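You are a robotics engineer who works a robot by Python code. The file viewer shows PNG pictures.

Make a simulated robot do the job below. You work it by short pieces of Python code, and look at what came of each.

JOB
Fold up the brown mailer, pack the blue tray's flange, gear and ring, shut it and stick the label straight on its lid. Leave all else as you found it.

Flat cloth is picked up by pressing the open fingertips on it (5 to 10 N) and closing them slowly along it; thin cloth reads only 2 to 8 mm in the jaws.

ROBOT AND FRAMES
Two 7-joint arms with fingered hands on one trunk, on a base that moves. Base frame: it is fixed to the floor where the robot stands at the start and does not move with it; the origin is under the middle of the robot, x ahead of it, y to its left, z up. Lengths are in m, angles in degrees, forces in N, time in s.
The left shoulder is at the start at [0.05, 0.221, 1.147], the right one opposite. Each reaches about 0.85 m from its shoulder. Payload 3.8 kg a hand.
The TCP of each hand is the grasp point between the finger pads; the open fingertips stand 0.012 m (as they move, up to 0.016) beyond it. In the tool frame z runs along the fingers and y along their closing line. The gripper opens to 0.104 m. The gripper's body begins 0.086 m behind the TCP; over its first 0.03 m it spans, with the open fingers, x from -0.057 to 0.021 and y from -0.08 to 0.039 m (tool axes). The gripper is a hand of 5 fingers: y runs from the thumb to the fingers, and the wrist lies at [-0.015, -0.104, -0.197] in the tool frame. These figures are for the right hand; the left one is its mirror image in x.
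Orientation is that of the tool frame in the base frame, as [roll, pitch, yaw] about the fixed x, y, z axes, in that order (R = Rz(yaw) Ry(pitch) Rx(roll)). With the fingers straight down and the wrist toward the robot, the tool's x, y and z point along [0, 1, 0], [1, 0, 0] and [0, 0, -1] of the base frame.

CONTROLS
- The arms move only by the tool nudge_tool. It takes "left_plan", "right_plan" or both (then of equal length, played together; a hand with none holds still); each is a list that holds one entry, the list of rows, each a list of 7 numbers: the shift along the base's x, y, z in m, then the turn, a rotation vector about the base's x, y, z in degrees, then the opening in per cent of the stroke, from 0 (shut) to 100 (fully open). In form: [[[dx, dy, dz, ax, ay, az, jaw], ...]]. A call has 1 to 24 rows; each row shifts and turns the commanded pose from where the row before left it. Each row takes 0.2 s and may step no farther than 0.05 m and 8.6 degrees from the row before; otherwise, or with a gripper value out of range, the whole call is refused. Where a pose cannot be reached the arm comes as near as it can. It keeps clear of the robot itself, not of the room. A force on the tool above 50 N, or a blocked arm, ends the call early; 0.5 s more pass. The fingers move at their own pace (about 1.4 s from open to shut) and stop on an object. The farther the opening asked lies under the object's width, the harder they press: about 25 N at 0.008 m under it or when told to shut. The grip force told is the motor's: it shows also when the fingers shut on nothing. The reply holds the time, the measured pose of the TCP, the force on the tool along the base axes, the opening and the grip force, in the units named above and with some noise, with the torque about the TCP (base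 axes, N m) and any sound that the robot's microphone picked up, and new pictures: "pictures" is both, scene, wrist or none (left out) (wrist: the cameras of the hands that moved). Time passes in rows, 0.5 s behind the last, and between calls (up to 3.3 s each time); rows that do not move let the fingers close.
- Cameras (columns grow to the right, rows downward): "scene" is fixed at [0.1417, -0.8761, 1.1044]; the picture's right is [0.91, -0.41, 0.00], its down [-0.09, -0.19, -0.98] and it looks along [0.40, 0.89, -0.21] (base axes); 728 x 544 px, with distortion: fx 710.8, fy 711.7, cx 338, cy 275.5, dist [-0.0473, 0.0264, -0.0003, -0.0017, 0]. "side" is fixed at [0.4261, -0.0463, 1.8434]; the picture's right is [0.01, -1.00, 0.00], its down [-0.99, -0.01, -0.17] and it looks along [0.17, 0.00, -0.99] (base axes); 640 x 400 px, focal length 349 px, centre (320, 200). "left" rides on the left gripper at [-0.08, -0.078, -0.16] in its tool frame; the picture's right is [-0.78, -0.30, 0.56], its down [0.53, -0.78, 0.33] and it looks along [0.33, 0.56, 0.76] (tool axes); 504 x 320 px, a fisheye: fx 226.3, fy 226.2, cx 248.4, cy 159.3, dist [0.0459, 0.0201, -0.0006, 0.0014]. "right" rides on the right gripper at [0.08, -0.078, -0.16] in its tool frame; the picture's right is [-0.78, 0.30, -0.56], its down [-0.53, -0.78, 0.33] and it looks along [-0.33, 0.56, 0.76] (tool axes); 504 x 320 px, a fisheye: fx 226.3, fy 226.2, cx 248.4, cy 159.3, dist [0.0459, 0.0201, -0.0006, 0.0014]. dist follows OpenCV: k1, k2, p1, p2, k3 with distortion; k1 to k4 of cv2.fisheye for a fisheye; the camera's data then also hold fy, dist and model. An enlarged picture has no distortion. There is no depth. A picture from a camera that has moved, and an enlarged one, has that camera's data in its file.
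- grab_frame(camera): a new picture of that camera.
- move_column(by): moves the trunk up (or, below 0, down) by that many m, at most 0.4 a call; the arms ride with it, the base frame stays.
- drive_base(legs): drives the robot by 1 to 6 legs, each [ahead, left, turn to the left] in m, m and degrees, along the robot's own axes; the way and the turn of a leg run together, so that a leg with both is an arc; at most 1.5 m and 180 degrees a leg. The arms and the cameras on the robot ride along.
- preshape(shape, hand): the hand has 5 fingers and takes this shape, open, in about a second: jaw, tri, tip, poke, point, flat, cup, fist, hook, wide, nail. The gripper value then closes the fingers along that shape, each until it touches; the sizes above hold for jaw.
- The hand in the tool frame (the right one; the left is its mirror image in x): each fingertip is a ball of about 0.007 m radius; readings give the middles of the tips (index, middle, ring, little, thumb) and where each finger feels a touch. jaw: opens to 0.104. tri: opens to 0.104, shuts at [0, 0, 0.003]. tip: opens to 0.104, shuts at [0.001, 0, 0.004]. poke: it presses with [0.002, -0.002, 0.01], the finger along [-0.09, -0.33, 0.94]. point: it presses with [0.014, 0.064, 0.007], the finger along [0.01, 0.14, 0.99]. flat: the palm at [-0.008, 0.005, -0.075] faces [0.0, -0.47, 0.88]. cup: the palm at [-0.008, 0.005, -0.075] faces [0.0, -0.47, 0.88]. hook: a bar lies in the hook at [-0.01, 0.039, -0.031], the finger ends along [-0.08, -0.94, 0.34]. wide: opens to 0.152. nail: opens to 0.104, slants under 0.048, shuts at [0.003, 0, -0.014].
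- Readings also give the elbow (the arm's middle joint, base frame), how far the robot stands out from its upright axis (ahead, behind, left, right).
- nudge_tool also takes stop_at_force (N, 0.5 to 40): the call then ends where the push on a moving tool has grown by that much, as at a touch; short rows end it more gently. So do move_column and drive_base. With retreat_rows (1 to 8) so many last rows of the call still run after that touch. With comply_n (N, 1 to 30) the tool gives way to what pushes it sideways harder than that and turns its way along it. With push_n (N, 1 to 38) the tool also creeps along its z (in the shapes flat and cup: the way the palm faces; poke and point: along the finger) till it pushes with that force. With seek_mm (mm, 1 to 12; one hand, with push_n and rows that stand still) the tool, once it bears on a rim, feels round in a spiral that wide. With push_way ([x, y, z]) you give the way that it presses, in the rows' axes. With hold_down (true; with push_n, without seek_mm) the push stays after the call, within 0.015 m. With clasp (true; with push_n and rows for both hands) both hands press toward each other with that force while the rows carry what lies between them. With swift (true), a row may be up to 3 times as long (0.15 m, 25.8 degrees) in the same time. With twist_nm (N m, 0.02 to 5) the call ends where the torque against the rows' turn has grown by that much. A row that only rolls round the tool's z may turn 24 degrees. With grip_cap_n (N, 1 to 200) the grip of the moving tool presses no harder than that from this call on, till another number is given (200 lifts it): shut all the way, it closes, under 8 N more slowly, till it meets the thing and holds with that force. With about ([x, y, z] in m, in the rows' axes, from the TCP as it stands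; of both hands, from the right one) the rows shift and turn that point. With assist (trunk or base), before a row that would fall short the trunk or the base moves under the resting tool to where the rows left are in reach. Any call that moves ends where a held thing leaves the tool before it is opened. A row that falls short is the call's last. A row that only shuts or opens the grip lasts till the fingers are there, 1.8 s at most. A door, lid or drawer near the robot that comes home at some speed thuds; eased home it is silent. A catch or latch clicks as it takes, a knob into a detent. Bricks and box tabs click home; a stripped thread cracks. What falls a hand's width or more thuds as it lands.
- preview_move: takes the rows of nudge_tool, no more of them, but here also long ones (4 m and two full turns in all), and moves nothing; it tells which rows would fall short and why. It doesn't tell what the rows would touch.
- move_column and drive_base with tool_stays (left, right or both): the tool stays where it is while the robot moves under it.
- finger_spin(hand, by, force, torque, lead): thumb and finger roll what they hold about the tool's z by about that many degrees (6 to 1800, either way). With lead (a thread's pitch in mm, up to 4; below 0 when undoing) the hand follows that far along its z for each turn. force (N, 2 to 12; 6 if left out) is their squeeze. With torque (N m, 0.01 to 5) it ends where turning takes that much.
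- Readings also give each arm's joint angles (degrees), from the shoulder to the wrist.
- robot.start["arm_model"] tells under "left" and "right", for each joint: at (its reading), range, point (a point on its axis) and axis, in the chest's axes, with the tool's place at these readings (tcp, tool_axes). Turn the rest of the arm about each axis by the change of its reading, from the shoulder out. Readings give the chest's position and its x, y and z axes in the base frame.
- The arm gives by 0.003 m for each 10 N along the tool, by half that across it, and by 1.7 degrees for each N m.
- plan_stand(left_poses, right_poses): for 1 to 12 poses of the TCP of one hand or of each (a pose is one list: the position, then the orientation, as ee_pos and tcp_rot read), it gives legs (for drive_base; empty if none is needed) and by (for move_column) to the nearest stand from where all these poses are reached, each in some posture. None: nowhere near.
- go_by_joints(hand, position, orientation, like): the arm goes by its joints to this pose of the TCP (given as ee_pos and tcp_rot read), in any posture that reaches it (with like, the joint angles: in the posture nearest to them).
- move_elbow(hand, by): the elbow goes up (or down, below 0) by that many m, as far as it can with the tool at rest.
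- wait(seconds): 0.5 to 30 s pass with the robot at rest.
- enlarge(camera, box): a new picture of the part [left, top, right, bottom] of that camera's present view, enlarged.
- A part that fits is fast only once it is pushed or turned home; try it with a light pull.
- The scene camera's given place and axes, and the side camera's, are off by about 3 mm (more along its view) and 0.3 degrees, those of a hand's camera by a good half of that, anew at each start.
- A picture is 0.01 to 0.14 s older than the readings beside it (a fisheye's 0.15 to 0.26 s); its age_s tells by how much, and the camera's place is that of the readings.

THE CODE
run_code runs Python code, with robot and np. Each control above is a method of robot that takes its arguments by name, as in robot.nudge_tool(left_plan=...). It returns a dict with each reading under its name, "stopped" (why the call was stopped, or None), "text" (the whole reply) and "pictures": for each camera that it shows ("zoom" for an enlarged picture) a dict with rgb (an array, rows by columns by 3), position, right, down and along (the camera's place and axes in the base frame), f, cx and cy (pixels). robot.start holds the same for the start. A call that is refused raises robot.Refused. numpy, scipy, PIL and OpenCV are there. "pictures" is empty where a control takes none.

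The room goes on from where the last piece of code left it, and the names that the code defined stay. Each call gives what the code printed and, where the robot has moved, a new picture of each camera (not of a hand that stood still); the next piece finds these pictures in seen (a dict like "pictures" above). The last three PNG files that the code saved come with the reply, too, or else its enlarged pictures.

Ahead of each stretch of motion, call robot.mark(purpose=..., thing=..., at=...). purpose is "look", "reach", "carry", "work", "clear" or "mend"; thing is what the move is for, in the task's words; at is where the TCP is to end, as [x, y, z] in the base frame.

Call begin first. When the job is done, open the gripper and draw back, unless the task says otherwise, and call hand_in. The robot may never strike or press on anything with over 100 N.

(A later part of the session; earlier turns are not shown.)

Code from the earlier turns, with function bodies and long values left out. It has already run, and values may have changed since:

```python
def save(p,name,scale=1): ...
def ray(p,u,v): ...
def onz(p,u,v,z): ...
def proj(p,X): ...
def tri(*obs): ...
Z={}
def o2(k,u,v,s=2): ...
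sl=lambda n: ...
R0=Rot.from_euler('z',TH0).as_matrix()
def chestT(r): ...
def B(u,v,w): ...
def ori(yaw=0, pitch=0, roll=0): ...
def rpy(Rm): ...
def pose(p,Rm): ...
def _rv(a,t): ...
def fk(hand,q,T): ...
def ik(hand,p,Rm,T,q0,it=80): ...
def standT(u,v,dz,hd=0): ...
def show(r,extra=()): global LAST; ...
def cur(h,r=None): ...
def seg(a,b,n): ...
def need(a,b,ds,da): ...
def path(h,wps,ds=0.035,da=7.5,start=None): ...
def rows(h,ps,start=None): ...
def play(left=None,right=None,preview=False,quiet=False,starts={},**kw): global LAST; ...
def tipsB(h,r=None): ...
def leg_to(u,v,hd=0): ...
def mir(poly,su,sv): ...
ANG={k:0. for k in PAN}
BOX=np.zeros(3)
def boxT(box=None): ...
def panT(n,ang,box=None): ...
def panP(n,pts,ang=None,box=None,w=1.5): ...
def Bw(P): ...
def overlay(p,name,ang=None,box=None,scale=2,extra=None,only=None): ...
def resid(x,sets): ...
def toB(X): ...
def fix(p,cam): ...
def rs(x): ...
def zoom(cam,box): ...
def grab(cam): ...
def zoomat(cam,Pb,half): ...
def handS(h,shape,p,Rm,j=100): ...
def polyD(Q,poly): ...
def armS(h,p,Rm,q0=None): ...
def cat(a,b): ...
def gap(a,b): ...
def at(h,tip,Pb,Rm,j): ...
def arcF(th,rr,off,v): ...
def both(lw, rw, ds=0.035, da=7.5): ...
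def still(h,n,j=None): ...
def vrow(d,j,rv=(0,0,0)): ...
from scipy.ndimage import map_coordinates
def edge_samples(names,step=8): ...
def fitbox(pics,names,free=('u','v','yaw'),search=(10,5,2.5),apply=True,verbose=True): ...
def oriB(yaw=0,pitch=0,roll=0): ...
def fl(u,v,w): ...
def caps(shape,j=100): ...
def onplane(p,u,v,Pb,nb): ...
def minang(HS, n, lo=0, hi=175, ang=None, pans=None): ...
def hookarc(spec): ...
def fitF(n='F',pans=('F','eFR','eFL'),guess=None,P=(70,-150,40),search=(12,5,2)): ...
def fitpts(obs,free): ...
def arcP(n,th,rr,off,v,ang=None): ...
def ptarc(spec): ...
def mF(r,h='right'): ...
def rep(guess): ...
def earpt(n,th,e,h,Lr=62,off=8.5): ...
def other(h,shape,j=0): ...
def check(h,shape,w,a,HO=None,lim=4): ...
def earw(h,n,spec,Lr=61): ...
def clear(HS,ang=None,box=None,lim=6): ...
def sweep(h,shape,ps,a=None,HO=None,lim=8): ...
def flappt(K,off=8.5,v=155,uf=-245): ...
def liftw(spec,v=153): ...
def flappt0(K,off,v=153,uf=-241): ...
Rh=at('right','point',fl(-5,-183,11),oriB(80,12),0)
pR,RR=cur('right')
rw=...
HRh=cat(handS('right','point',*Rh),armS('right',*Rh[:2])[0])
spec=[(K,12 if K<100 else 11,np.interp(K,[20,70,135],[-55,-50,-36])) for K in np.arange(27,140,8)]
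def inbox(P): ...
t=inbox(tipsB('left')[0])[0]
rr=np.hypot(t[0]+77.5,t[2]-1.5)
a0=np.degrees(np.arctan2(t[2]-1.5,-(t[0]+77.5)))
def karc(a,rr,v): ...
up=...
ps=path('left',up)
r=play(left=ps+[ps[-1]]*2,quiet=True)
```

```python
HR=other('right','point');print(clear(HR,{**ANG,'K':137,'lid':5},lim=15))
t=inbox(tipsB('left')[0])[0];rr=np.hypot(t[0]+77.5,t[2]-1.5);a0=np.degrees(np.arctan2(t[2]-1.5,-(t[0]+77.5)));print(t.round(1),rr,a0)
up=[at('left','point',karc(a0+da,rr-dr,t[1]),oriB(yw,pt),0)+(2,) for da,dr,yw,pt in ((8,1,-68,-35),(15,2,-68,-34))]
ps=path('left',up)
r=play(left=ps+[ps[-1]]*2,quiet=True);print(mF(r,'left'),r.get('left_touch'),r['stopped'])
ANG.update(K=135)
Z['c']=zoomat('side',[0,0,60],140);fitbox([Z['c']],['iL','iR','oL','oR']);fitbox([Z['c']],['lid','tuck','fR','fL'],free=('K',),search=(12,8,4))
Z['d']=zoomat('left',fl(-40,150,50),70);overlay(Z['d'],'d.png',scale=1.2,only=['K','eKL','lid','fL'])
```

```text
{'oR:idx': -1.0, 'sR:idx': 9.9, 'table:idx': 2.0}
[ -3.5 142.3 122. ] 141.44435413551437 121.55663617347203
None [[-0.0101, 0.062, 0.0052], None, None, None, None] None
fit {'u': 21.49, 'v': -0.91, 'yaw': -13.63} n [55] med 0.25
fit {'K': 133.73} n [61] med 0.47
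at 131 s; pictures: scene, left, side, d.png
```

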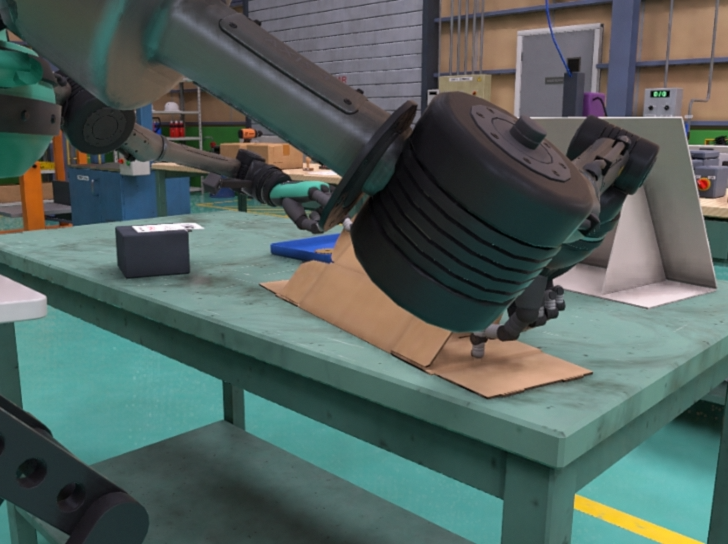

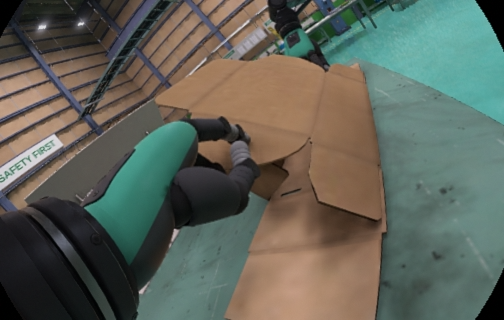

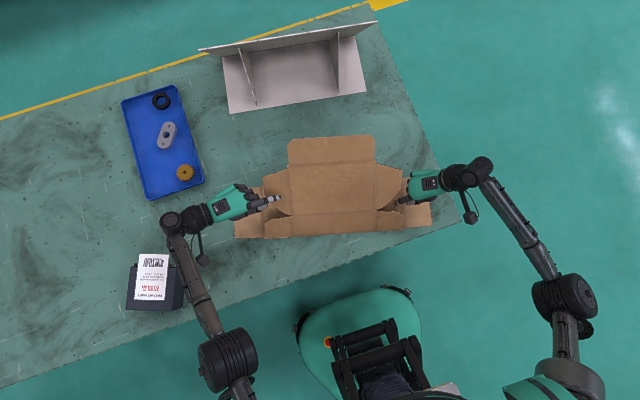

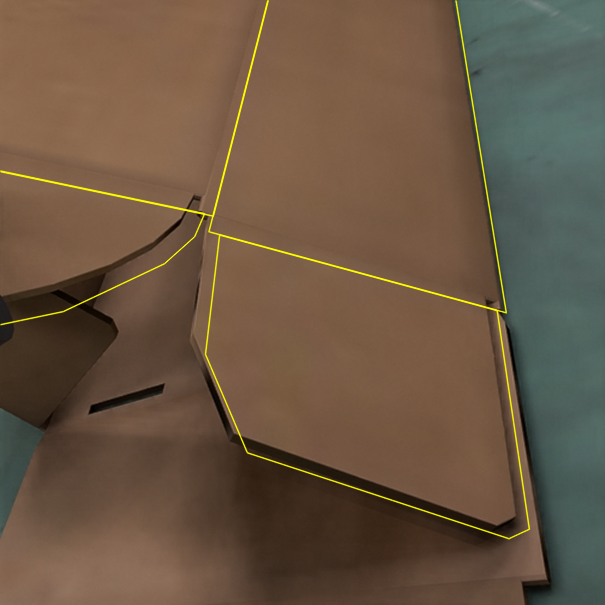

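```python
dn=[at('left','point',karc(a,rr_,vv),oriB(yw,pt),0) for a,rr_,vv,yw,pt in ((130,141,142,-68,-34),(121,142,142,-68,-34),(112,144,143,-68,-34),(103,146,144,-68,-34),(94,148,146,-68,-34),(85,150,148,-68,-34),(76,150,150,-68,-34),(68,150,152,-68,-34),(61,150,154,-68,-34),(55,150,156,-68,-34),(50,148,158,-68,-34))]
robot.mark(purpose='clear',thing='brown mailer: back wall',at=dn[-1][0].tolist())
r=play(left=dn,quiet=True);print(r.get('left_touch'))
ANG.update(K=60,lid=0,fL=5)
Z['c']=zoomat('side',[0,0,60],150);fitbox([Z['c']],['iL','iR','oL','oR']);fitbox([Z['c']],['lid','tuck','fR','fL','eKL','eKR'],free=('K','lid','fL'),search=(16,8,4));fitbox([Z['c']],['F'],free=('F',),search=(8,4))
overlay(Z['c'],'c.png',scale=1.4)
K0=ANG['K']
EARK=[(K0,0,32,24,-75,-22),(K0+2,3,32,9,-75,-22),(K0+5,20,32,8.5,-75,-20),(K0+5,42,31,8.5,-75,-18),(K0+4,65,30,8.5,-75,-15),(K0+3,88,30,8.5,-72,-12),(K0+1,112,30,8.5,-72,-10),(K0-2,137,30,8.5,-80,-8),(K0-4,161,32,8.5,-92,-5)]
for th,e,h,off,yw,pt in EARK:
    P_,a=earpt('eKL',th,e,h,60,off);w=at('left','point',P_,oriB(yw,pt),0);print(round(th),e,inbox(P_).round(),check('left','point',w,a,HR,lim=8))
```

```text
None
fit {'u': 21.86, 'v': -0.57, 'yaw': -13.66} n [70] med 0.26
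fit {'K': 54.54, 'lid': 1.02, 'fL': 6.43} n [84] med 0.62
fit {'F': 62.3} n [26] med 0.12
55 0 [[-116.  178.   14.]] ({'table:idx': 6.3, 'disp:wrist': -5.8, 'label:wrist': -0.3}, (358, 'upper', 'upper'), 0, [39, 39, -30, 58, 107, -86, -96])
57 3 [[-100.  179.   25.]] ({'eKL:idx': -3.4, 'disp:wrist': 5.7}, (358, 'upper', 'upper'), 0, [43, 38, -31, 55, 106, -87, -95])
60 20 [[-83. 178.  35.]] ({'eKL:idx': -0.2}, (356, 'idx', 'idx'), 0, [47, 36, -32, 53, 104, -87, -93])
60 42 [[-64. 169.  45.]] ({'eKL:idx': -0.2}, (344, 'idx', 'idx'), 0, [51, 34, -34, 51, 102, -87, -91])
59 65 [[-50. 151.  54.]] ({'eKL:idx': -0.3}, (326, 'idx', 'idx'), 0, [53, 33, -36, 53, 99, -85, -87])
58 88 [[-43. 129.  59.]] ({'eKL:idx': -0.4}, (304, 'idx', 'idx'), 0, [51, 34, -38, 63, 96, -81, -77])
56 112 [[-46. 104.  60.]] ({'eKL:idx': -0.5}, (280, 'idx', 'idx'), 0, [51, 35, -39, 69, 94, -79, -72])
53 137 [[-58.  80.  54.]] ({'eKL:idx': -0.5}, (258, 'idx', 'idx'), 0, [53, 31, -42, 66, 93, -83, -76])
51 161 [[-77.  64.  44.]] ({'eKL:idx': -0.5}, (246, 'idx', 'idx'), 0, [57, 26, -46, 61, 91, -89, -84])
at 134 s; pictures: scene, left, side, c.png
```

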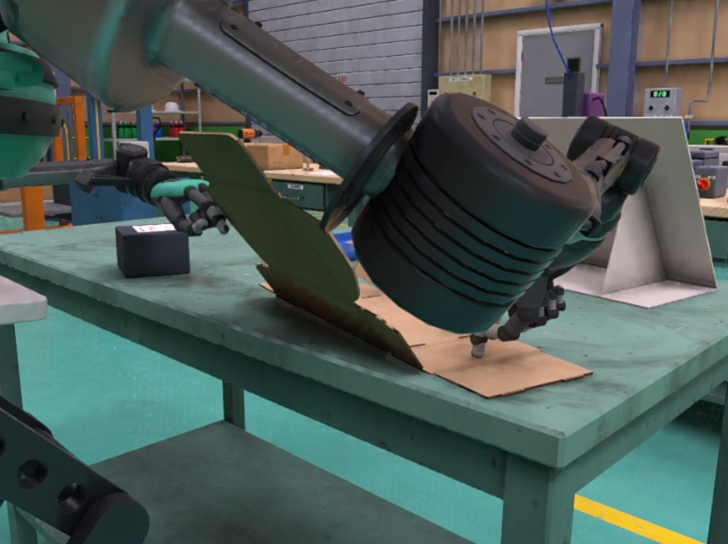

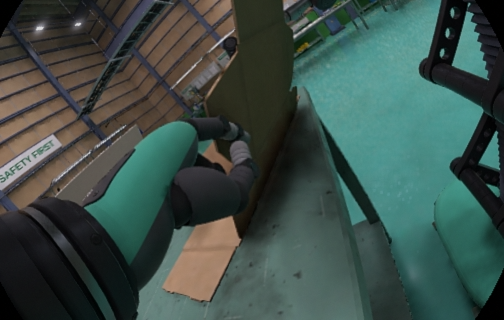

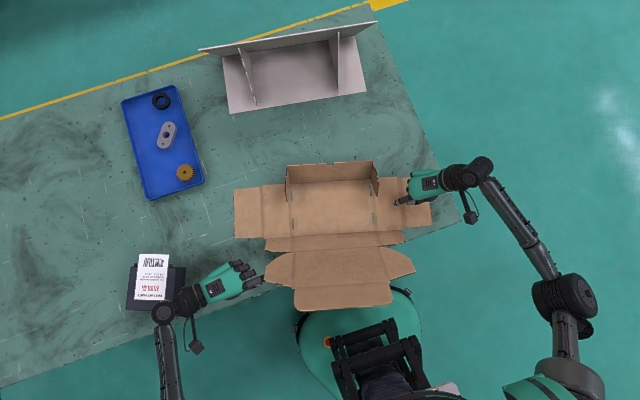

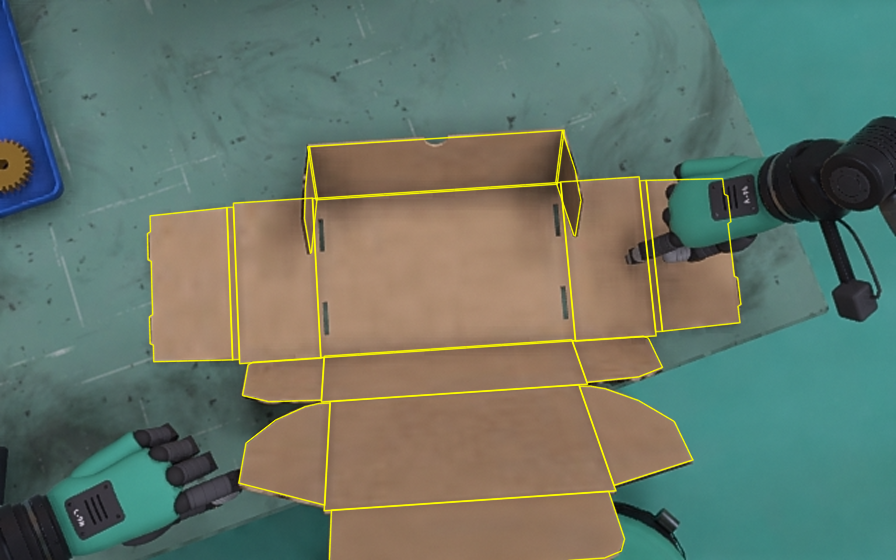

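```python
EARK=[(K0,0,36,22,-48,-8),(K0+2,3,33,9,-50,-8),(K0+5,20,32,8.5,-56,-8),(K0+5,42,31,8.5,-63,-8),(K0+4,65,30,8.5,-68,-8),(K0+3,88,30,8.5,-70,-8),(K0+1,112,30,8.5,-72,-8),(K0-1,137,30,8.5,-80,-6),(K0-3,162,32,8.5,-92,-5)]
lw=earw('left','eKL',EARK,60)
pre=[at('left','point',fl(-178,180,85),oriB(-58,-24),0),at('left','point',fl(-148,183,40),oriB(-50,-12),0)]
ps=path('left',pre+[lw[0]+(2,)]);sweep('left','point',ps,ANG,HR,lim=22)
sweep('left','point',lw,[earpt('eKL',th,e,h)[1] for th,e,h,*_ in EARK],HR,lim=22)
```

```text
rows 6 near {'fL:idx': (21.4, 0), 'eKL:idx': (6.7, 5), 'table:idx': (10.8, 5), 'eKL:mid': (21.3, 5)} gap (358, 'upper', 'upper', 0) ikerr 0 q [ 20.  57. -26.  97.  92. -57. -53.]
rows 9 near {'eKL:mid': (20.7, 1), 'eKL:idx': (-5.3, 1), 'table:idx': (10.8, 0), 'eKL:th': (12.9, 1), 'K:idx': (17.6, 8)} gap (245, 'idx', 'idx', 8) ikerr 0 q [ 57.  26. -45.  61.  91. -90. -84.]
at 134 s; pictures: none, as the robot has not moved
```

```python
robot.mark(purpose='work',thing='brown mailer: fold the left back ear',at=lw[-1][0].tolist())
ps=path('left',pre+[w+(2,) for w in lw])
r=play(left=ps+[ps[-1]]*2,quiet=True);print(r['stopped'],r.get('left_touch'),inbox(tipsB('left')[0]).round(1))
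ANG.update(eKL=160)
Z['c']=zoomat('side',[0,0,60],150);fitbox([Z['c']],['iL','iR','oL','oR']);fitbox([Z['c']],['lid','tuck','fR','fL','eKR'],free=('K',),search=(20,8,4))
Z['d']=zoomat('side',fl(-80,100,50),40);overlay(Z['d'],'d.png',scale=1.2,only=['K','eKL','floor','eFL'])
```

```text
None [[-0.0187, 0.0681, 0.0048], None, None, None, None] [[-74.1  61.7  49.9]]
fit {'u': 21.83, 'v': -1.06, 'yaw': -13.71} n [65] med 0.25
fit {'K': 44.55} n [68] med 0.85
at 139 s; pictures: scene, left, side, d.png
```

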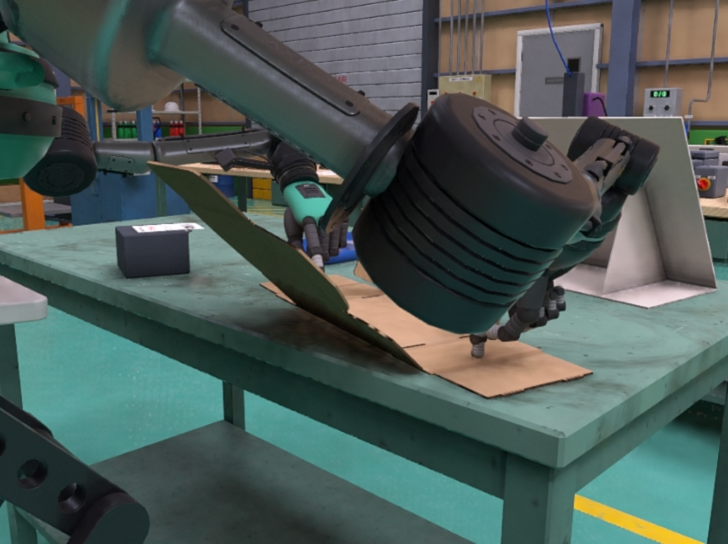

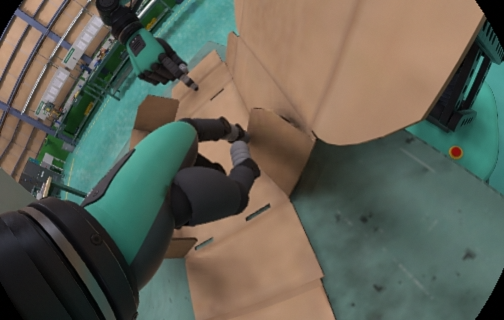

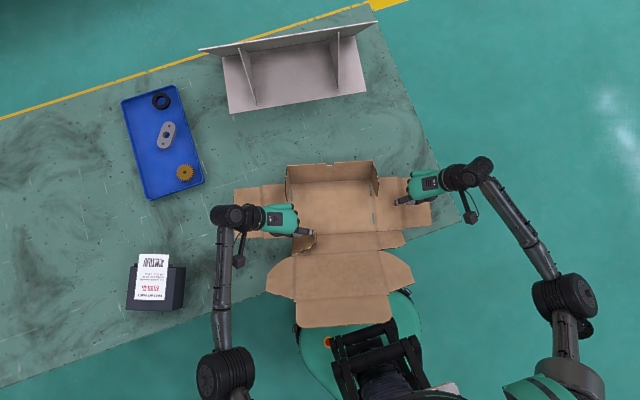

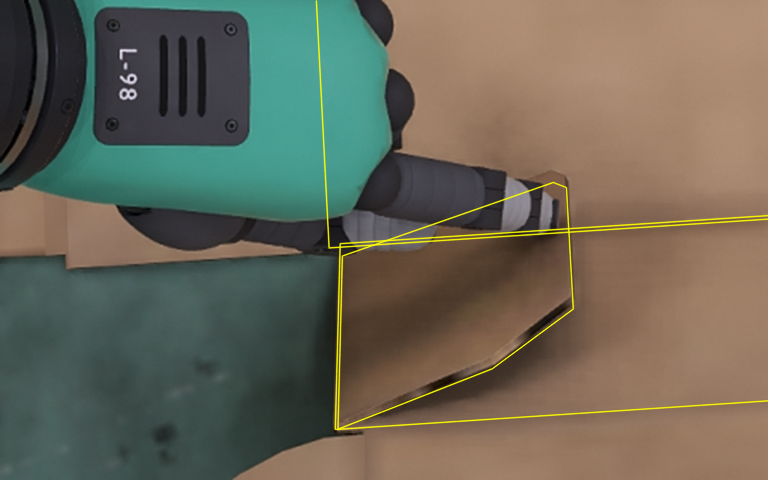

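```python
ANG.update(K=46,eKL=80)
Lh=at('left','point',fl(-15,12,11),oriB(-78,18),0)
lw=[at('left','point',fl(-52,62,62),oriB(-90,0),0)+(2,),at('left','point',fl(-28,35,70),oriB(-84,12),0)+(2,),at('left','point',fl(-15,12,35),oriB(-78,18),0),at('left','point',fl(-15,12,14),oriB(-78,18),0)+(2,)]
ps=path('left',lw);sweep('left','point',ps[1:],ANG,HR,lim=15)
HLh=cat(handS('left','point',*Lh),armS('left',*Lh[:2])[0]);print(clear(HLh,{**ANG,'K':66},lim=20))
K0=46
EARKR=[(K0,0,40,20,48,-8),(K0+3,3,34,9,50,-8),(K0+8,20,30,8.5,56,-8),(K0+9,42,27,8.5,63,-8),(K0+8,65,24,8.5,68,-8),(K0+7,88,22,8.5,70,-8),(K0+6,112,21,8.5,72,-8),(K0+4,137,21,8.5,80,-6),(K0+2,162,22,8.5,92,-5)]
rw=earw('right','eKR',EARKR,60)
sweep('right','point',rw,[earpt('eKR',th,e,h)[1] for th,e,h,*_ in EARKR],HLh,lim=12)
```

```text
rows 7 near {'eKL:th': (7.1, 0), 'floor:idx': (3.7, 6), 'table:idx': (6.7, 6)} gap (180, 'idx', 'idx', 6) ikerr 0 q [ 65.  13. -56.  58.  68. -84. -58.]
{'floor:idx': 0.7, 'fL:fore': 19.6, 'table:idx': 3.7}
rows 9 near {'eKR:idx': (-7.3, 1), 'table:idx': (9.1, 0), 'eKR:th': (10.7, 1)} gap (81, 'idx', 'idx', 8) ikerr 0 q [ 38.  42. -40.  96.  83. -68. -49.]
at 139 s; pictures: none, as the robot has not moved
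```

```python
robot.mark(purpose='work',thing='brown mailer: hold the floor down',at=Lh[0].tolist())
r=play(left=ps,quiet=True)
r=robot.nudge_tool(**still('left',5),push_n=12,push_way=[0,0,-1],hold_down=True);LAST=r
pR,RR=cur('right')
robot.mark(purpose='clear',thing='brown mailer: right side panel',at=(pR+[0,0,0.07]+R0@[-0.08,-0.05,0]).tolist())
r=play(right=path('right',[(pR+[0,0,0.035],RR,0,2),(pR+[0,0,0.07]+R0@[-0.08,-0.05,0],oriB(66,0),0)]),quiet=True)
robot.mark(purpose='carry',thing='brown mailer: slide its side panel over the table edge',at=(cur('left')[0]+R0@[-0.048,0,0]).tolist())
r=robot.nudge_tool(left_plan=[[vrow([-4,0,0],0)]+[vrow([-8,0,0],0)]*5+[vrow([-4,0,0],0)]+[vrow([0,0,0],0)]*2],push_n=12,push_way=[0,0,-1],hold_down=True);show(r)
BOX[0]-=44
Z['c']=zoomat('side',[-30,0,60],150);fitbox([Z['c']],['iL','iR','oL','oR'],search=(14,8,4,2));fitbox([Z['c']],['lid','tuck','fR','fL','eKR'],free=('K',),search=(12,8,4));fitbox([Z['c']],['F'],free=('F',),search=(8,4))
overlay(Z['c'],'c.png',scale=1.4);print(fl(-71,-280,0),fl(-74,-205,0),inbox(tipsB('left')[0]))
```

```text
t 146.9 stopped: None
  left B [-21.6  65.4  27.8] F [ 3.4 -2.3 11.2] w 0.0001 g 0.0 point q [ 58.  21. -56.  76.  68. -84. -49.]
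     idx [-37.3   3.6  11.6] thumb [-40.6  28.   44.6]
  right B [-108.7 -298.1   75. ] F [ 0.3 -0.2 -0.4] w 0.096 g 0.0 point q [ 11.  72. -13. 111.  89. -62. -33.]
     idx [ -81.1 -240.3   70.8] thumb [-102.2 -262.2  100. ]
  * left_mean force [4.64, -0.49, 11.42]
  * left_still pressing with 12
  * left_touch [[-0.0116, 0.0717, 0.0041], None, None, None, None]
  * right_mean force [-0.08, 0.16, 0.13]
  * left joints allow a turn about the tool's z of [50.0, -160.0]
fit {'u': -20.46, 'v': 12.15, 'yaw': -15.6} n [26] med 0.77
fit {'K': 6.73} n [3] med 3.87
fit {'F': 62.3} n [0] med 0.0
[-164.1508 -238.4401    0.    ] [-146.8689 -165.3967    0.    ] [[-13.9558 -12.8126  11.5813]]
at 147 s; pictures: scene, right, left, side, c.png
```

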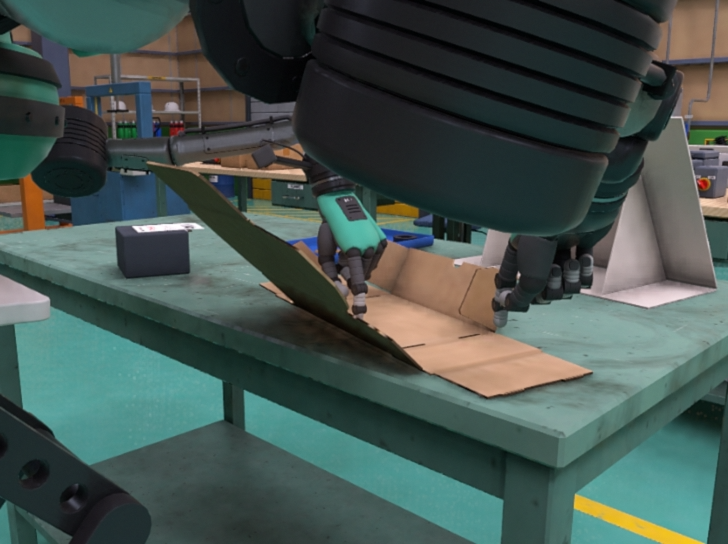

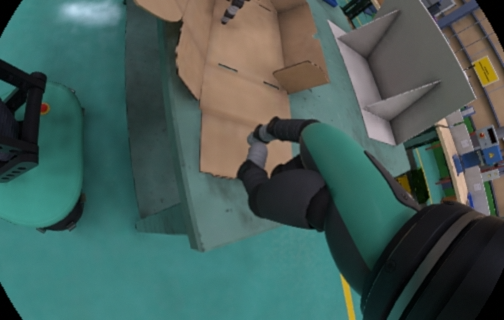

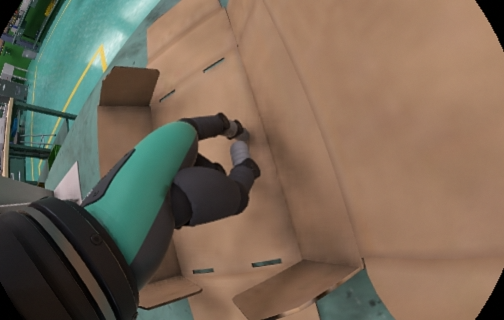

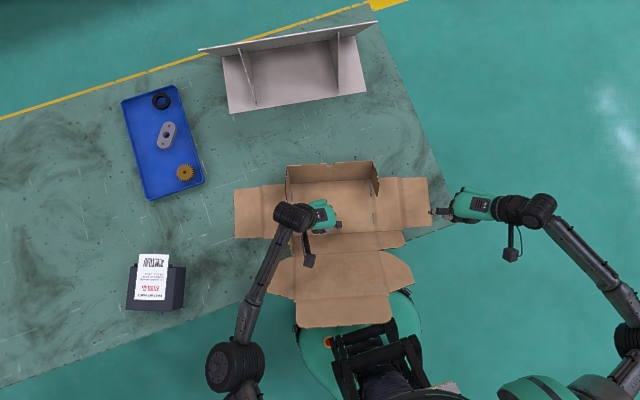

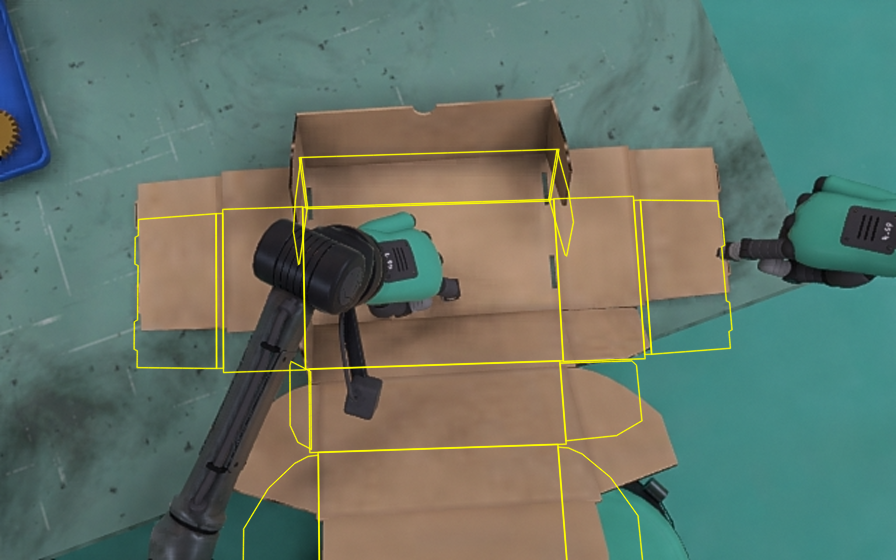

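```python
BOX[:]=[21.8,-1,-13.7];ANG['K']=45
fitbox([Z['c']],['iL','iR','oL','oR']);fitbox([Z['c']],['lid','tuck','fR','fL','eKR'],free=('K',),search=(12,8,4));fitbox([Z['c']],['F'],free=('F',),search=(8,4))
t=inbox(tipsB('left')[0])[0];print(t,LAST['left_fingertips'][0])
for pt in (0,-8,-14): print(pt,check('left','point',at('left','point',fl(-30,-8,11),oriB(-78,pt),0),ANG,lim=15))
Z['d']=zoomat('scene',tipsB('left')[0],14);save(Z['d'],'d.png',0.8)
```

```text
fit {'u': 21.34, 'v': -1.16, 'yaw': -13.71} n [85] med 0.43
fit {'K': 44.34} n [61] med 1.12
fit {'F': 62.35} n [26] med 0.17
[-58.1347  -9.3229  11.5813] [-0.0148, 0.0641, -0.0019]
0 ({'floor:idx': 0.7, 'table:idx': 3.7}, None, 0, [55, 20, -49, 65, 80, -77, -65])
-8 ({'floor:idx': 0.7, 'table:idx': 3.7}, None, 0, [52, 20, -45, 62, 86, -75, -72])
-14 ({'floor:idx': 0.7, 'eKL:palm': 6.2, 'eKL:flange': 9.0, 'eKL:th': 10.9, 'table:idx': 3.7}, None, 0, [50, 20, -42, 59, 91, -74, -78])
at 147 s; pictures: d.png
```

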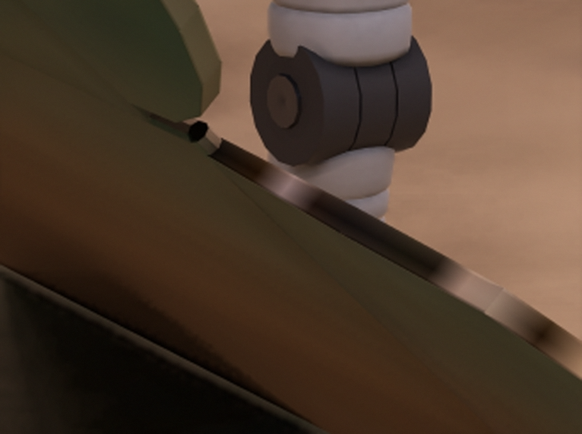

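```python
pL,RL=cur('left')
robot.mark(purpose='mend',thing='brown mailer: slide its side panel over the table edge',at=at('left','point',fl(-15,-2,11),oriB(-74,-7),0)[0].tolist())
r=play(left=path('left',[(pL+[0,0,0.022],RL,0,2),at('left','point',fl(-17,-2,28),oriB(-74,-7),0)+(4,)]),quiet=True)
r=play(left=path('left',[at('left','point',fl(-15,-2,12),oriB(-74,-7),0)]),quiet=True)
robot.mark(purpose='carry',thing='brown mailer: slide its side panel over the table edge',at=(cur('left')[0]+R0@[-0.05,0,0]).tolist())
r=robot.nudge_tool(left_plan=[[vrow([0,0,0],0)]*5+[vrow([-5,0,0],0)]+[vrow([-8,0,0],0)]*5+[vrow([-5,0,0],0)]+[vrow([0,0,0],0)]*2],push_n=7,push_way=[0,0,-1],hold_down=True);show(r);print(r['left_fingertips'][0])
def refit(grid=((0,),(0,),(0,)),names=('iL','iR','oL','oR'),P=None,half=150):
    Z['c']=zoomat('side',fl(-20,0,50) if P is None else P,half);b0=BOX.copy();best=None
    p=Z['c'];im=p['rgb'].astype(float);s=(im[...,0]-im[...,1])/(im[...,0]+im[...,1]+10)
    ES=edge_samples(names);N=np.array([e[0] for e in ES]);Q=np.array([e[1] for e in ES]);Nn=np.array([e[3] for e in ES])
    def loc(d): 
        X=np.zeros((len(Q),3))
        for n in set(N): X[N==n]=panP(n,(Q+Nn*d)[N==n],ANG,np.zeros(3))
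        return X
    Xi,Xo=loc(-4),loc(4)
    for du in grid[0]:
        for dv in grid[1]:
            for da in grid[2]:
                T=boxT(b0+[du,dv,da]);f=lambda X:map_coordinates(s,proj(p,Bw(X@T[:3,:3].T+T[:3,3]))[:,::-1].T,order=0)
                sc=((f(Xi)>0.04)&(f(Xo)<-0.04)).sum()
                if best is None or sc>best[0]: best=(sc,b0+[du,dv,da])
    BOX[:]=best[1];fitbox([p],list(names),search=(6,3,2))
refit((np.arange(-56,8,4),np.arange(-12,13,4),np.arange(-8,9,1)))
fitbox([Z['c']],['lid','tuck','fR','fL','eKR'],free=('K',),search=(12,8,4))
overlay(Z['c'],'c.png',scale=1.2);print(fl(-71,-280,0),fl(-74,-205,0),inbox(tipsB('left')[0]))
```

```text
t 153.2 stopped: None
  left B [-31.4  63.2   1.2] F [3.7 0.5 6.9] w 0.0001 g 0.0 point q [ 43.  27. -42.  78.  82. -71. -62.]
     idx [-42.7   1.2  10.4] thumb [-48.6  35.1  32.1]
  right B [-108.5 -297.8   74.7] F [ 0.9  1.1 -0.7] w 0.096 g 0.1 point q [ 11.  72. -13. 111.  89. -62. -33.]
     idx [ -81.  -240.1   70.5] thumb [-102.  -261.9   99.7]
  * left_mean force [2.95, 0.88, 8.3]
  * left_still pressing with 7
  * left_touch [[-0.0143, 0.0619, 0.0038], None, None, None, None]
  * right_mean force [-0.45, 0.06, 0.24]
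  * left joints allow a turn about the tool's z of [110.0, -170.0]
[-0.014, 0.0622, -0.0005]
fit {'u': 11.7, 'v': -1.08, 'yaw': -14.54} n [76] med 0.36
fit {'K': 45.69} n [64] med 0.73
[-127.3343 -254.2838    0.    ] [-111.4046 -180.9337    0.    ] [[-53.2213 -11.4922  10.4346]]
at 153 s; pictures: scene, left, side, c.png
```

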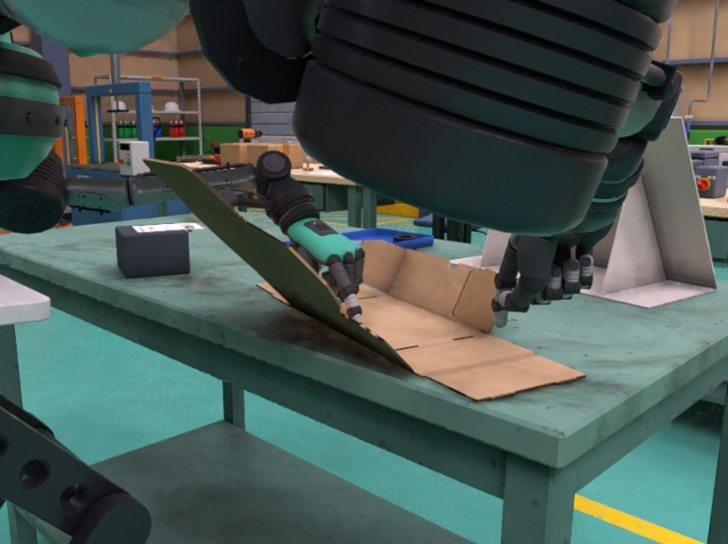

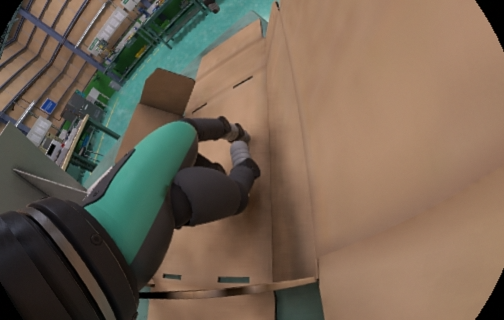

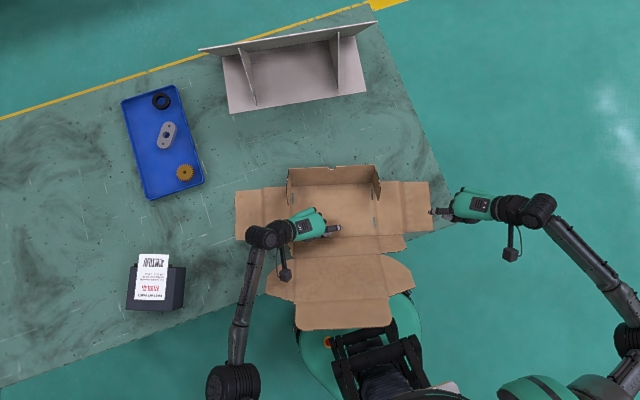

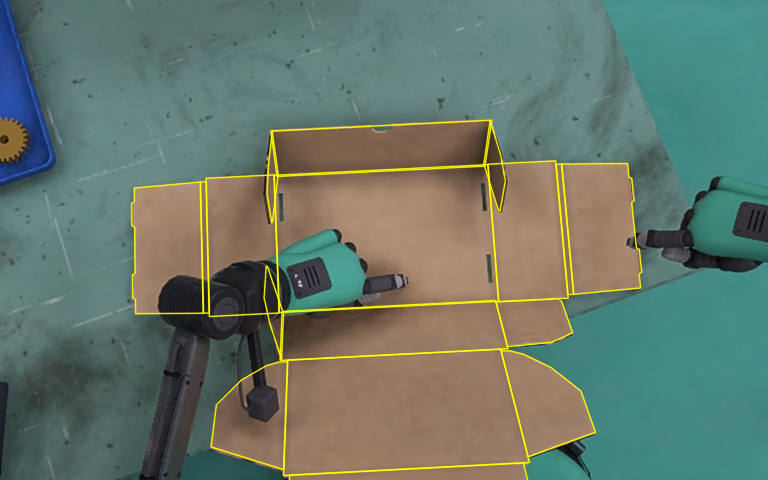

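```python
print(check('left','point',at('left','point',fl(-77,-8,14),oriB(-76,-2),0),ANG,lim=15))
pL,RL=cur('left')
r=play(left=[(pL+[0,0,0.008],RL,0)],quiet=True);t=tipsB('left')[0];print(inbox(t))
e_=fl(-77.5,-10,13.5)+[-34,0,0]
robot.mark(purpose='mend',thing='brown mailer: slide its side panel over the table edge',at=at('left','point',e_,oriB(-76,-2),0)[0].tolist())
r=play(left=path('left',[at('left','point',fl(-72,-10,13.5),oriB(-76,-2),0)+(2,),at('left','point',e_,oriB(-76,-2),0)+(6,)]),quiet=True)
refit((np.arange(-44,8,4),np.arange(-8,9,4),np.arange(-6,7,1)))
fitbox([Z['c']],['lid','tuck','fR','fL','eKR'],free=('K',),search=(12,8,4))
print(fl(-71,-280,0),fl(-74,-205,0),inbox(tipsB('left')[0]));overlay(Z['c'],'c.png',scale=1.0)
```

```text
({'floor:idx': 3.7, 'K:idx': 0.1, 'K:th': 4.2, 'table:idx': 6.7}, None, 0, [44, 29, -45, 85, 79, -75, -58])
[[-56.924   -8.1311   9.6981]]
fit {'u': -20.21, 'v': -9.06, 'yaw': -24.25} n [83] med 0.57
fit {'K': 41.65} n [32] med 0.44
[-199.9638 -235.1724    0.    ] [-171.8892 -165.5605    0.    ] [[-79.5329 -18.5742  14.182 ]]
at 156 s; pictures: scene, left, side, c.png
```

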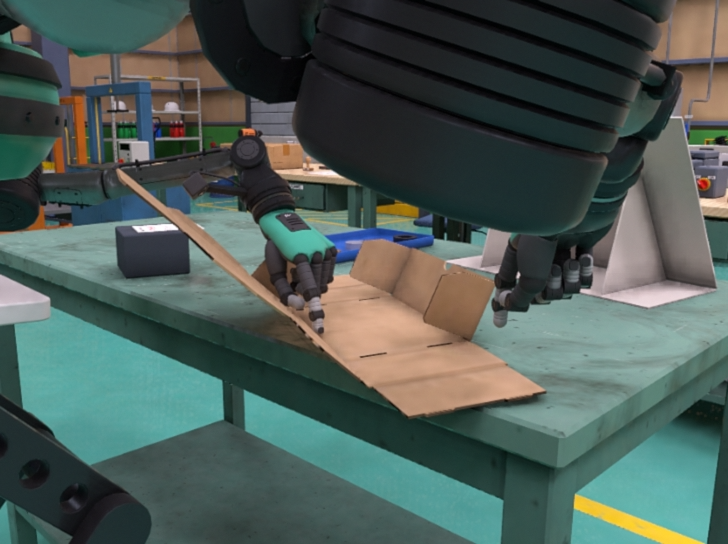

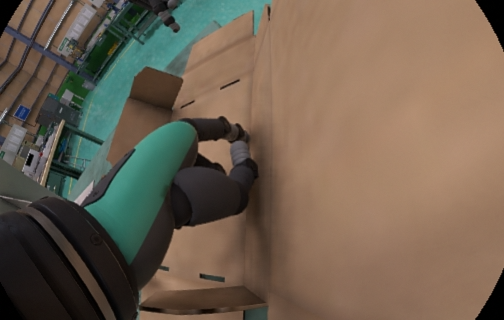

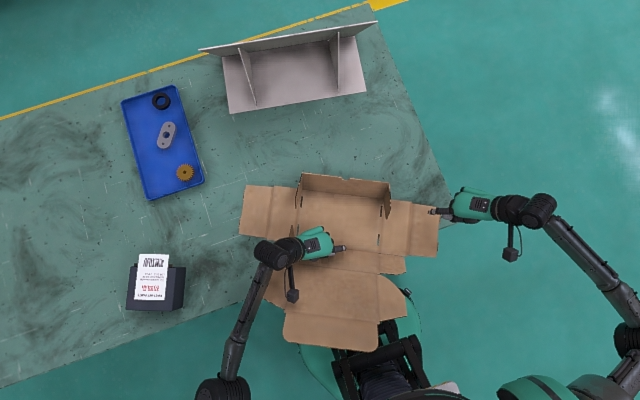

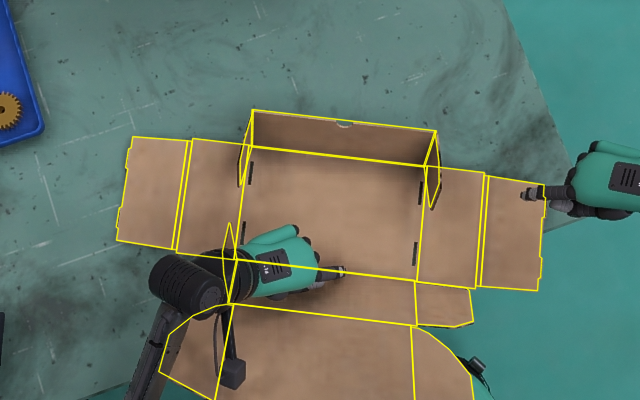

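```python
Lh=at('left','point',fl(-12,12,11),oriB(-66,14),0)
lw=[at('left','point',fl(-60,-12,26),oriB(-72,3),0),at('left','point',fl(-12,12,22),oriB(-66,14),0)+(3,),at('left','point',fl(-12,12,13),oriB(-66,14),0)]
sweep('left','point',path('left',lw),ANG,lim=12)
robot.mark(purpose='work',thing='brown mailer: hold the floor down',at=Lh[0].tolist())
r=play(left=path('left',lw),quiet=True)
r=robot.nudge_tool(**still('left',5),push_n=14,push_way=[0,0,-1],hold_down=True);LAST=r
refit();fitbox([Z['c']],['lid','tuck','fR','fL','eKR'],free=('K',),search=(12,8,4));print(inbox(tipsB('left')[0]))
HL=other('left','point');print([(K,clear(HL,{**ANG,'K':K},lim=15)) for K in (60,66)])
K0=ANG['K']
EARKR=[(K0,0,40,24,55,-14),(K0+3,3,34,10,56,-14),(K0+9,20,30,8.5,60,-12),(K0+11,42,27,8.5,65,-10),(K0+11,65,24,8.5,68,-8),(K0+10,88,22,8.5,70,-8),(K0+9,112,21,8.5,72,-8),(K0+6,137,21,8.5,80,-6),(K0+3,163,22,8.5,92,-5)]
rw=earw('right','eKR',EARKR,60)
pre=[at('right','point',fl(-70,-245,50),oriB(72,-8),0),at('right','point',fl(-122,-215,14),oriB(58,-14),0)]
sweep('right','point',path('right',pre+[rw[0]]),ANG,HL,lim=14)
sweep('right','point',rw,[earpt('eKR',th,e,h)[1] for th,e,h,*_ in EARKR],HL,lim=12)
```

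```text
rows 5 near {'floor:idx': (2.7, 4), 'table:idx': (5.7, 4)} gap (999,) ikerr 0 q [ 57.  20. -53.  74.  68. -84. -51.]
fit {'u': -21.26, 'v': -9.03, 'yaw': -24.18} n [85] med 0.33
fit {'K': 45.11} n [49] med 0.92
[[-10.2175  10.1955  11.2641]]
[(60, {'floor:idx': -0.5, 'fL:fore': 10.1, 'table:idx': 2.5}), (66, {'floor:idx': -0.5, 'lid:fore': 14.3, 'tuck:fore': 15.0, 'fL:fore': 5.7, 'table:idx': 2.5})]
rows 9 near {'eKR:idx': (6.7, 8)} gap (207, 'idx', 'idx', 8) ikerr 0 q [-47.  28.   5. 144.  35. -41. -17.]
rows 9 near {'eKR:idx': (-5.6, 1)} gap (85, 'idx', 'idx', 8) ikerr 0 q [ 25.  50. -37. 116.  71. -60. -28.]
at 159 s; pictures: scene, left, side, 314_zoom.png
```

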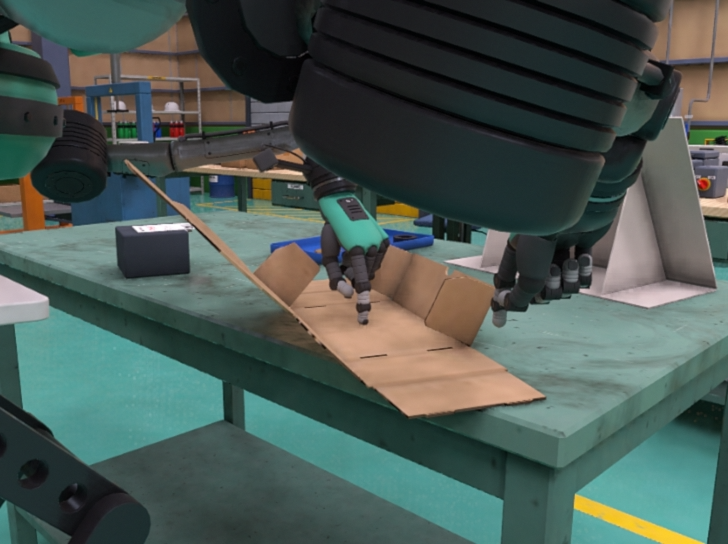

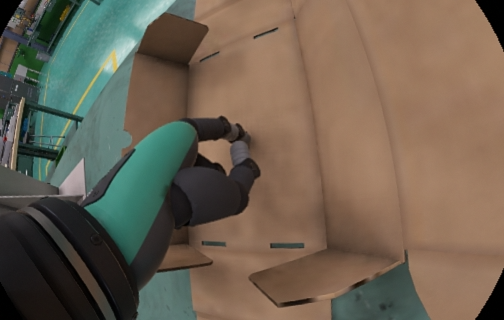

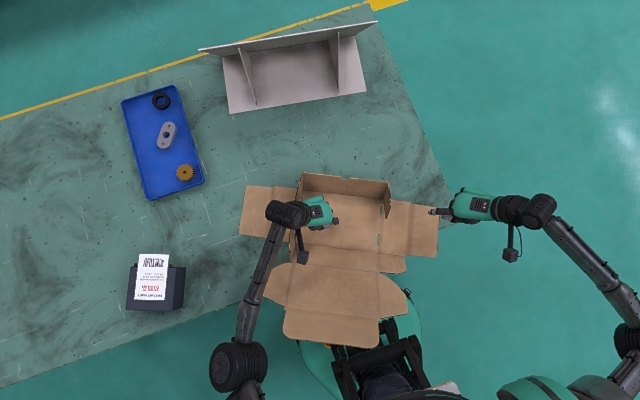

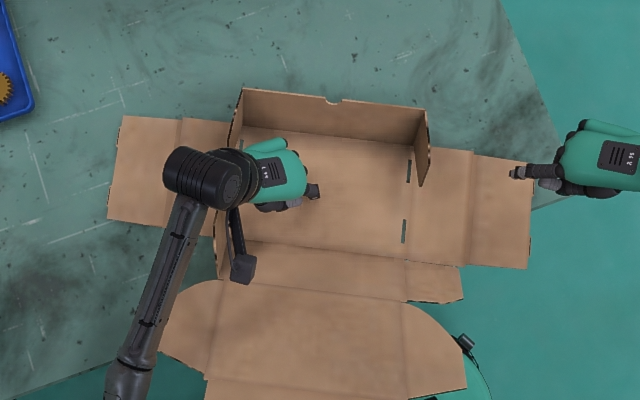

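```python
EARKR=[(K0,0,38,22,85,-24),(K0+3,3,33,10,85,-22),(K0+8,20,30,8.5,85,-19),(K0+10,42,27,8.5,83,-15),(K0+10,65,24,8.5,80,-11),(K0+9,88,22,8.5,76,-8),(K0+8,112,21,8.5,75,-8),(K0+5,137,21,8.5,82,-6),(K0+2,163,22,8.5,92,-5)]
rw=earw('right','eKR',EARKR,60)
pre=[at('right','point',fl(-75,-240,45),oriB(84,-14),0),at('right','point',fl(-120,-215,14),oriB(85,-24),0)]
ps=path('right',pre+[w+(2,) for w in rw])
sweep('right','point',ps[:-16],ANG,HL,lim=14)
sweep('right','point',rw,[earpt('eKR',th,e,h)[1] for th,e,h,*_ in EARKR],HL,lim=12)
res=robot.preview_move(right_plan=[rows('right',path('right',pre+rw))]);print(res['text'][:200])
if res['text'].startswith('every row'):
    robot.mark(purpose='work',thing='brown mailer: fold the right back ear',at=rw[-1][0].tolist())
    r=play(right=ps+[ps[-1]]*2,quiet=True);print(r['stopped'],r.get('right_touch'),inbox(tipsB('right')[0]).round(1),r['right_joint angles'])
    ANG.update(eKR=160);refit();fitbox([Z['c']],['lid','tuck','fR','fL'],free=('K',),search=(12,8,4))
    Z['d']=zoomat('side',fl(-80,-90,50),40);overlay(Z['d'],'d.png',scale=1.0,only=['K','eKR','floor','eFR'])
```

```text
rows 8 near {'eKR:idx': (3.8, 7)} gap (205, 'idx', 'idx', 7) ikerr 0 q [-34.  50.   6. 123. 100. -41. -71.]
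rows 9 near {'eKR:idx': (-5.4, 1)} gap (86, 'idx', 'idx', 8) ikerr 0 q [ 25.  50. -37. 116.  71. -60. -28.]
every row is in reach
right fingertips at the last pose, as now bent (base frame): [[0.463, -0.155, 0.887], [0.481, -0.231, 0.937], [0.495, -0.235, 0.942], [0.507, -0.237, 0.947], [0.457, -0.189, 0.91
None [[0.0187, 0.0693, 0.0047], None, None, None, None] [[-73.6 -60.9  38.5]] [19.9, 45.0, -30.1, 116.2, 68.1, -64.6, -30.0]
fit {'u': -20.59, 'v': -10.2, 'yaw': -24.13} n [77] med 0.32
fit {'K': 46.43} n [40] med 0.72
at 165 s; pictures: scene, right, side, d.png
```

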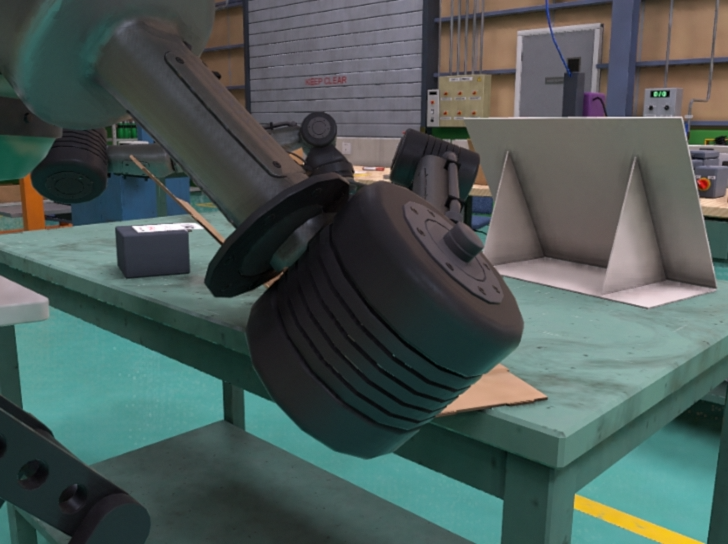

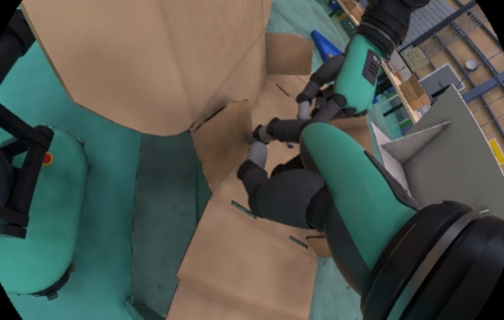

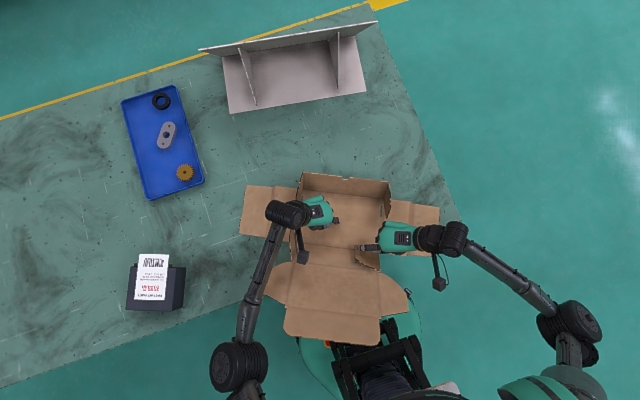

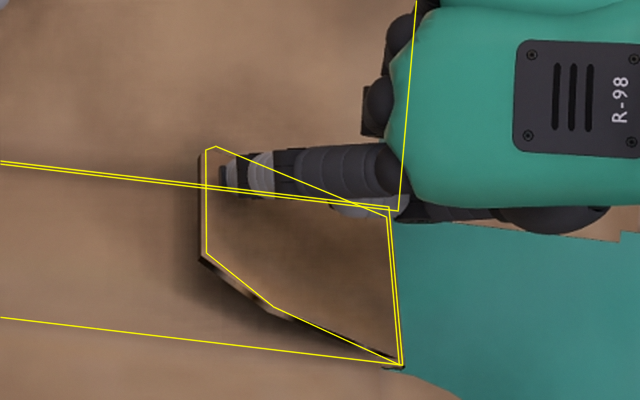

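```python
print(toB(LAST['right_elbow']))
K0=47;ANG['eKR']=84
rw=earw('right','eKR',[(47,140,22,10,85,-8),(48,112,24,11,82,-12),(48,80,28,14,82,-18)],60)
def fpt(K,off,v,uf=-232): return panP('fR',[(uf,v,1.5-off)],{**ANG,'K':K,'lid':0,'fR':0})[0]
rw+=[at('right','point',fl(-110,-200,80),oriB(92,-35),0),at('right','point',fpt(46,22,-200),oriB(98,-45),0),at('right','point',fpt(46,20,-158),oriB(98,-45),0)]
ps=path('right',rw);sweep('right','point',ps[5:],{**ANG,'K':47},HL,lim=10)
push=[at('right','point',fpt(K,10,-158),oriB(98,-45),0) for K in (50,56,61,57)]+[at('right','point',fpt(50,14,-165),oriB(98,-45),0)]
sweep('right','point',push[:3],[{**ANG,'K':K} for K in (50,56,61)],HL,lim=10)
def opt(al,rr,off,uu,side=-1,a=None):
    n='R' if side<0 else 'L';aa={**(a or ANG),'o'+n:al}
    return panP('i'+n,[(uu,side*(121.5+rr),1.5-off)],aa)[0]
sc=[at('right','point',fl(-150,-235,60),oriB(90,-48),0),at('right','point',fl(-105,-305,-5),oriB(80,-52),0),at('right','point',fl(-62,-300,-17),oriB(78,-54),0),at('right','point',opt(0,142,18,-55),oriB(78,-54),0)]
ps2=path('right',sc,start=push[-1]);sweep('right','point',ps2,{**ANG,'K':54},HL,lim=25)
```

```text
[[-417.1109 -410.739   169.6   ]]
rows 7 near {'fR:idx': (6.6, 6)} gap (199, 'idx', 'idx', 0) ikerr 0 q [-37.  42.   8. 126. 123. -55. -94.]
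rows 3 near {'fR:idx': (-4.4, 0)} gap (223, 'palm', 'idx', 2) ikerr 0 q [-31.  47.  10. 125. 126. -55. -88.]
rows 10 near {'fR:idx': (21.2, 0), 'iR:idx': (4.3, 9), 'iR:th': (24.3, 9)} gap (251, 'idx', 'idx', 0) ikerr 0 q [ -20.   30.   10.   80.  136.  -71. -118.]
at 165 s; pictures: none, as the robot has not moved
```

```python
robot.mark(purpose='work',thing='brown mailer: set the back wall up by the lid flap',at=push[2][0].tolist())
r=play(right=ps+push,quiet=True);print(r['stopped'])
robot.mark(purpose='reach',thing='brown mailer: right side wall',at=sc[-1][0].tolist())
r=play(right=path('right',sc[:3]+[sc[3]+(2,)]))
ANG['K']=54;refit();fitbox([Z['c']],['lid','tuck','fR','fL'],free=('K',),search=(12,8,4));print(inbox(tipsB('right')[0]))
overlay(Z['c'],'c.png',scale=1.3)
RS=[(4,142,13,-54,78,-54),(12,142,12,-52,79,-52),(21,142,10,-48,80,-48),(31,141,9,-43,82,-44),(42,141,8.5,-38,84,-40),(53,140,8.5,-33,86,-36),(64,140,8.5,-28,88,-32),(75,140,8.5,-23,90,-28),(86,140,8.5,-19,90,-25),(96,140,8.5,-16,90,-22),(105,140,8.5,-15,90,-20)]
rw=[at('right','point',opt(al,rr,off,uu),oriB(yw,pt),0) for al,rr,off,uu,yw,pt in RS]
sweep('right','point',rw,[{**ANG,'oR':s_[0]} for s_ in RS],HL,lim=14)
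```

```text
None
t 171.8 stopped: None
  left B [-9.7 65.  24.4] F [ 0.5  1.2 13.8] w 0.0 g 0.0 point q [ 56.  20. -52.  72.  69. -83. -53.]
     idx [-23.1   2.5  11.5] thumb [-28.1  28.7  44.1]
  right B [-190.8 -267.5  -62.6] F [ 0.1 -0.4  0.7] w 0.0001 g 0.1 point q [ -20.   27.   14.   81.  132.  -73. -115.]
     idx [-180.1 -229.2  -11. ] thumb [-206.3 -260.6  -21.8]
  * left_still pressing with 14
  * left_touch [[-0.012, 0.0685, 0.0051], None, None, None, None]
  * right joints allow a turn about the tool's z of [120.0, -90.0]
fit {'u': -20.64, 'v': -10.28, 'yaw': -24.16} n [93] med 0.29
fit {'K': 54.59} n [45] med 0.68
[[ -55.8743 -264.9538  -11.0043]]
rows 11 near {'iR:idx': (-0.3, 4)} gap (115, 'palm', 'idx', 10) ikerr 0 q [ 23.  60. -25. 113.  98. -52. -43.]
at 172 s; pictures: scene, right, side, c.png
```

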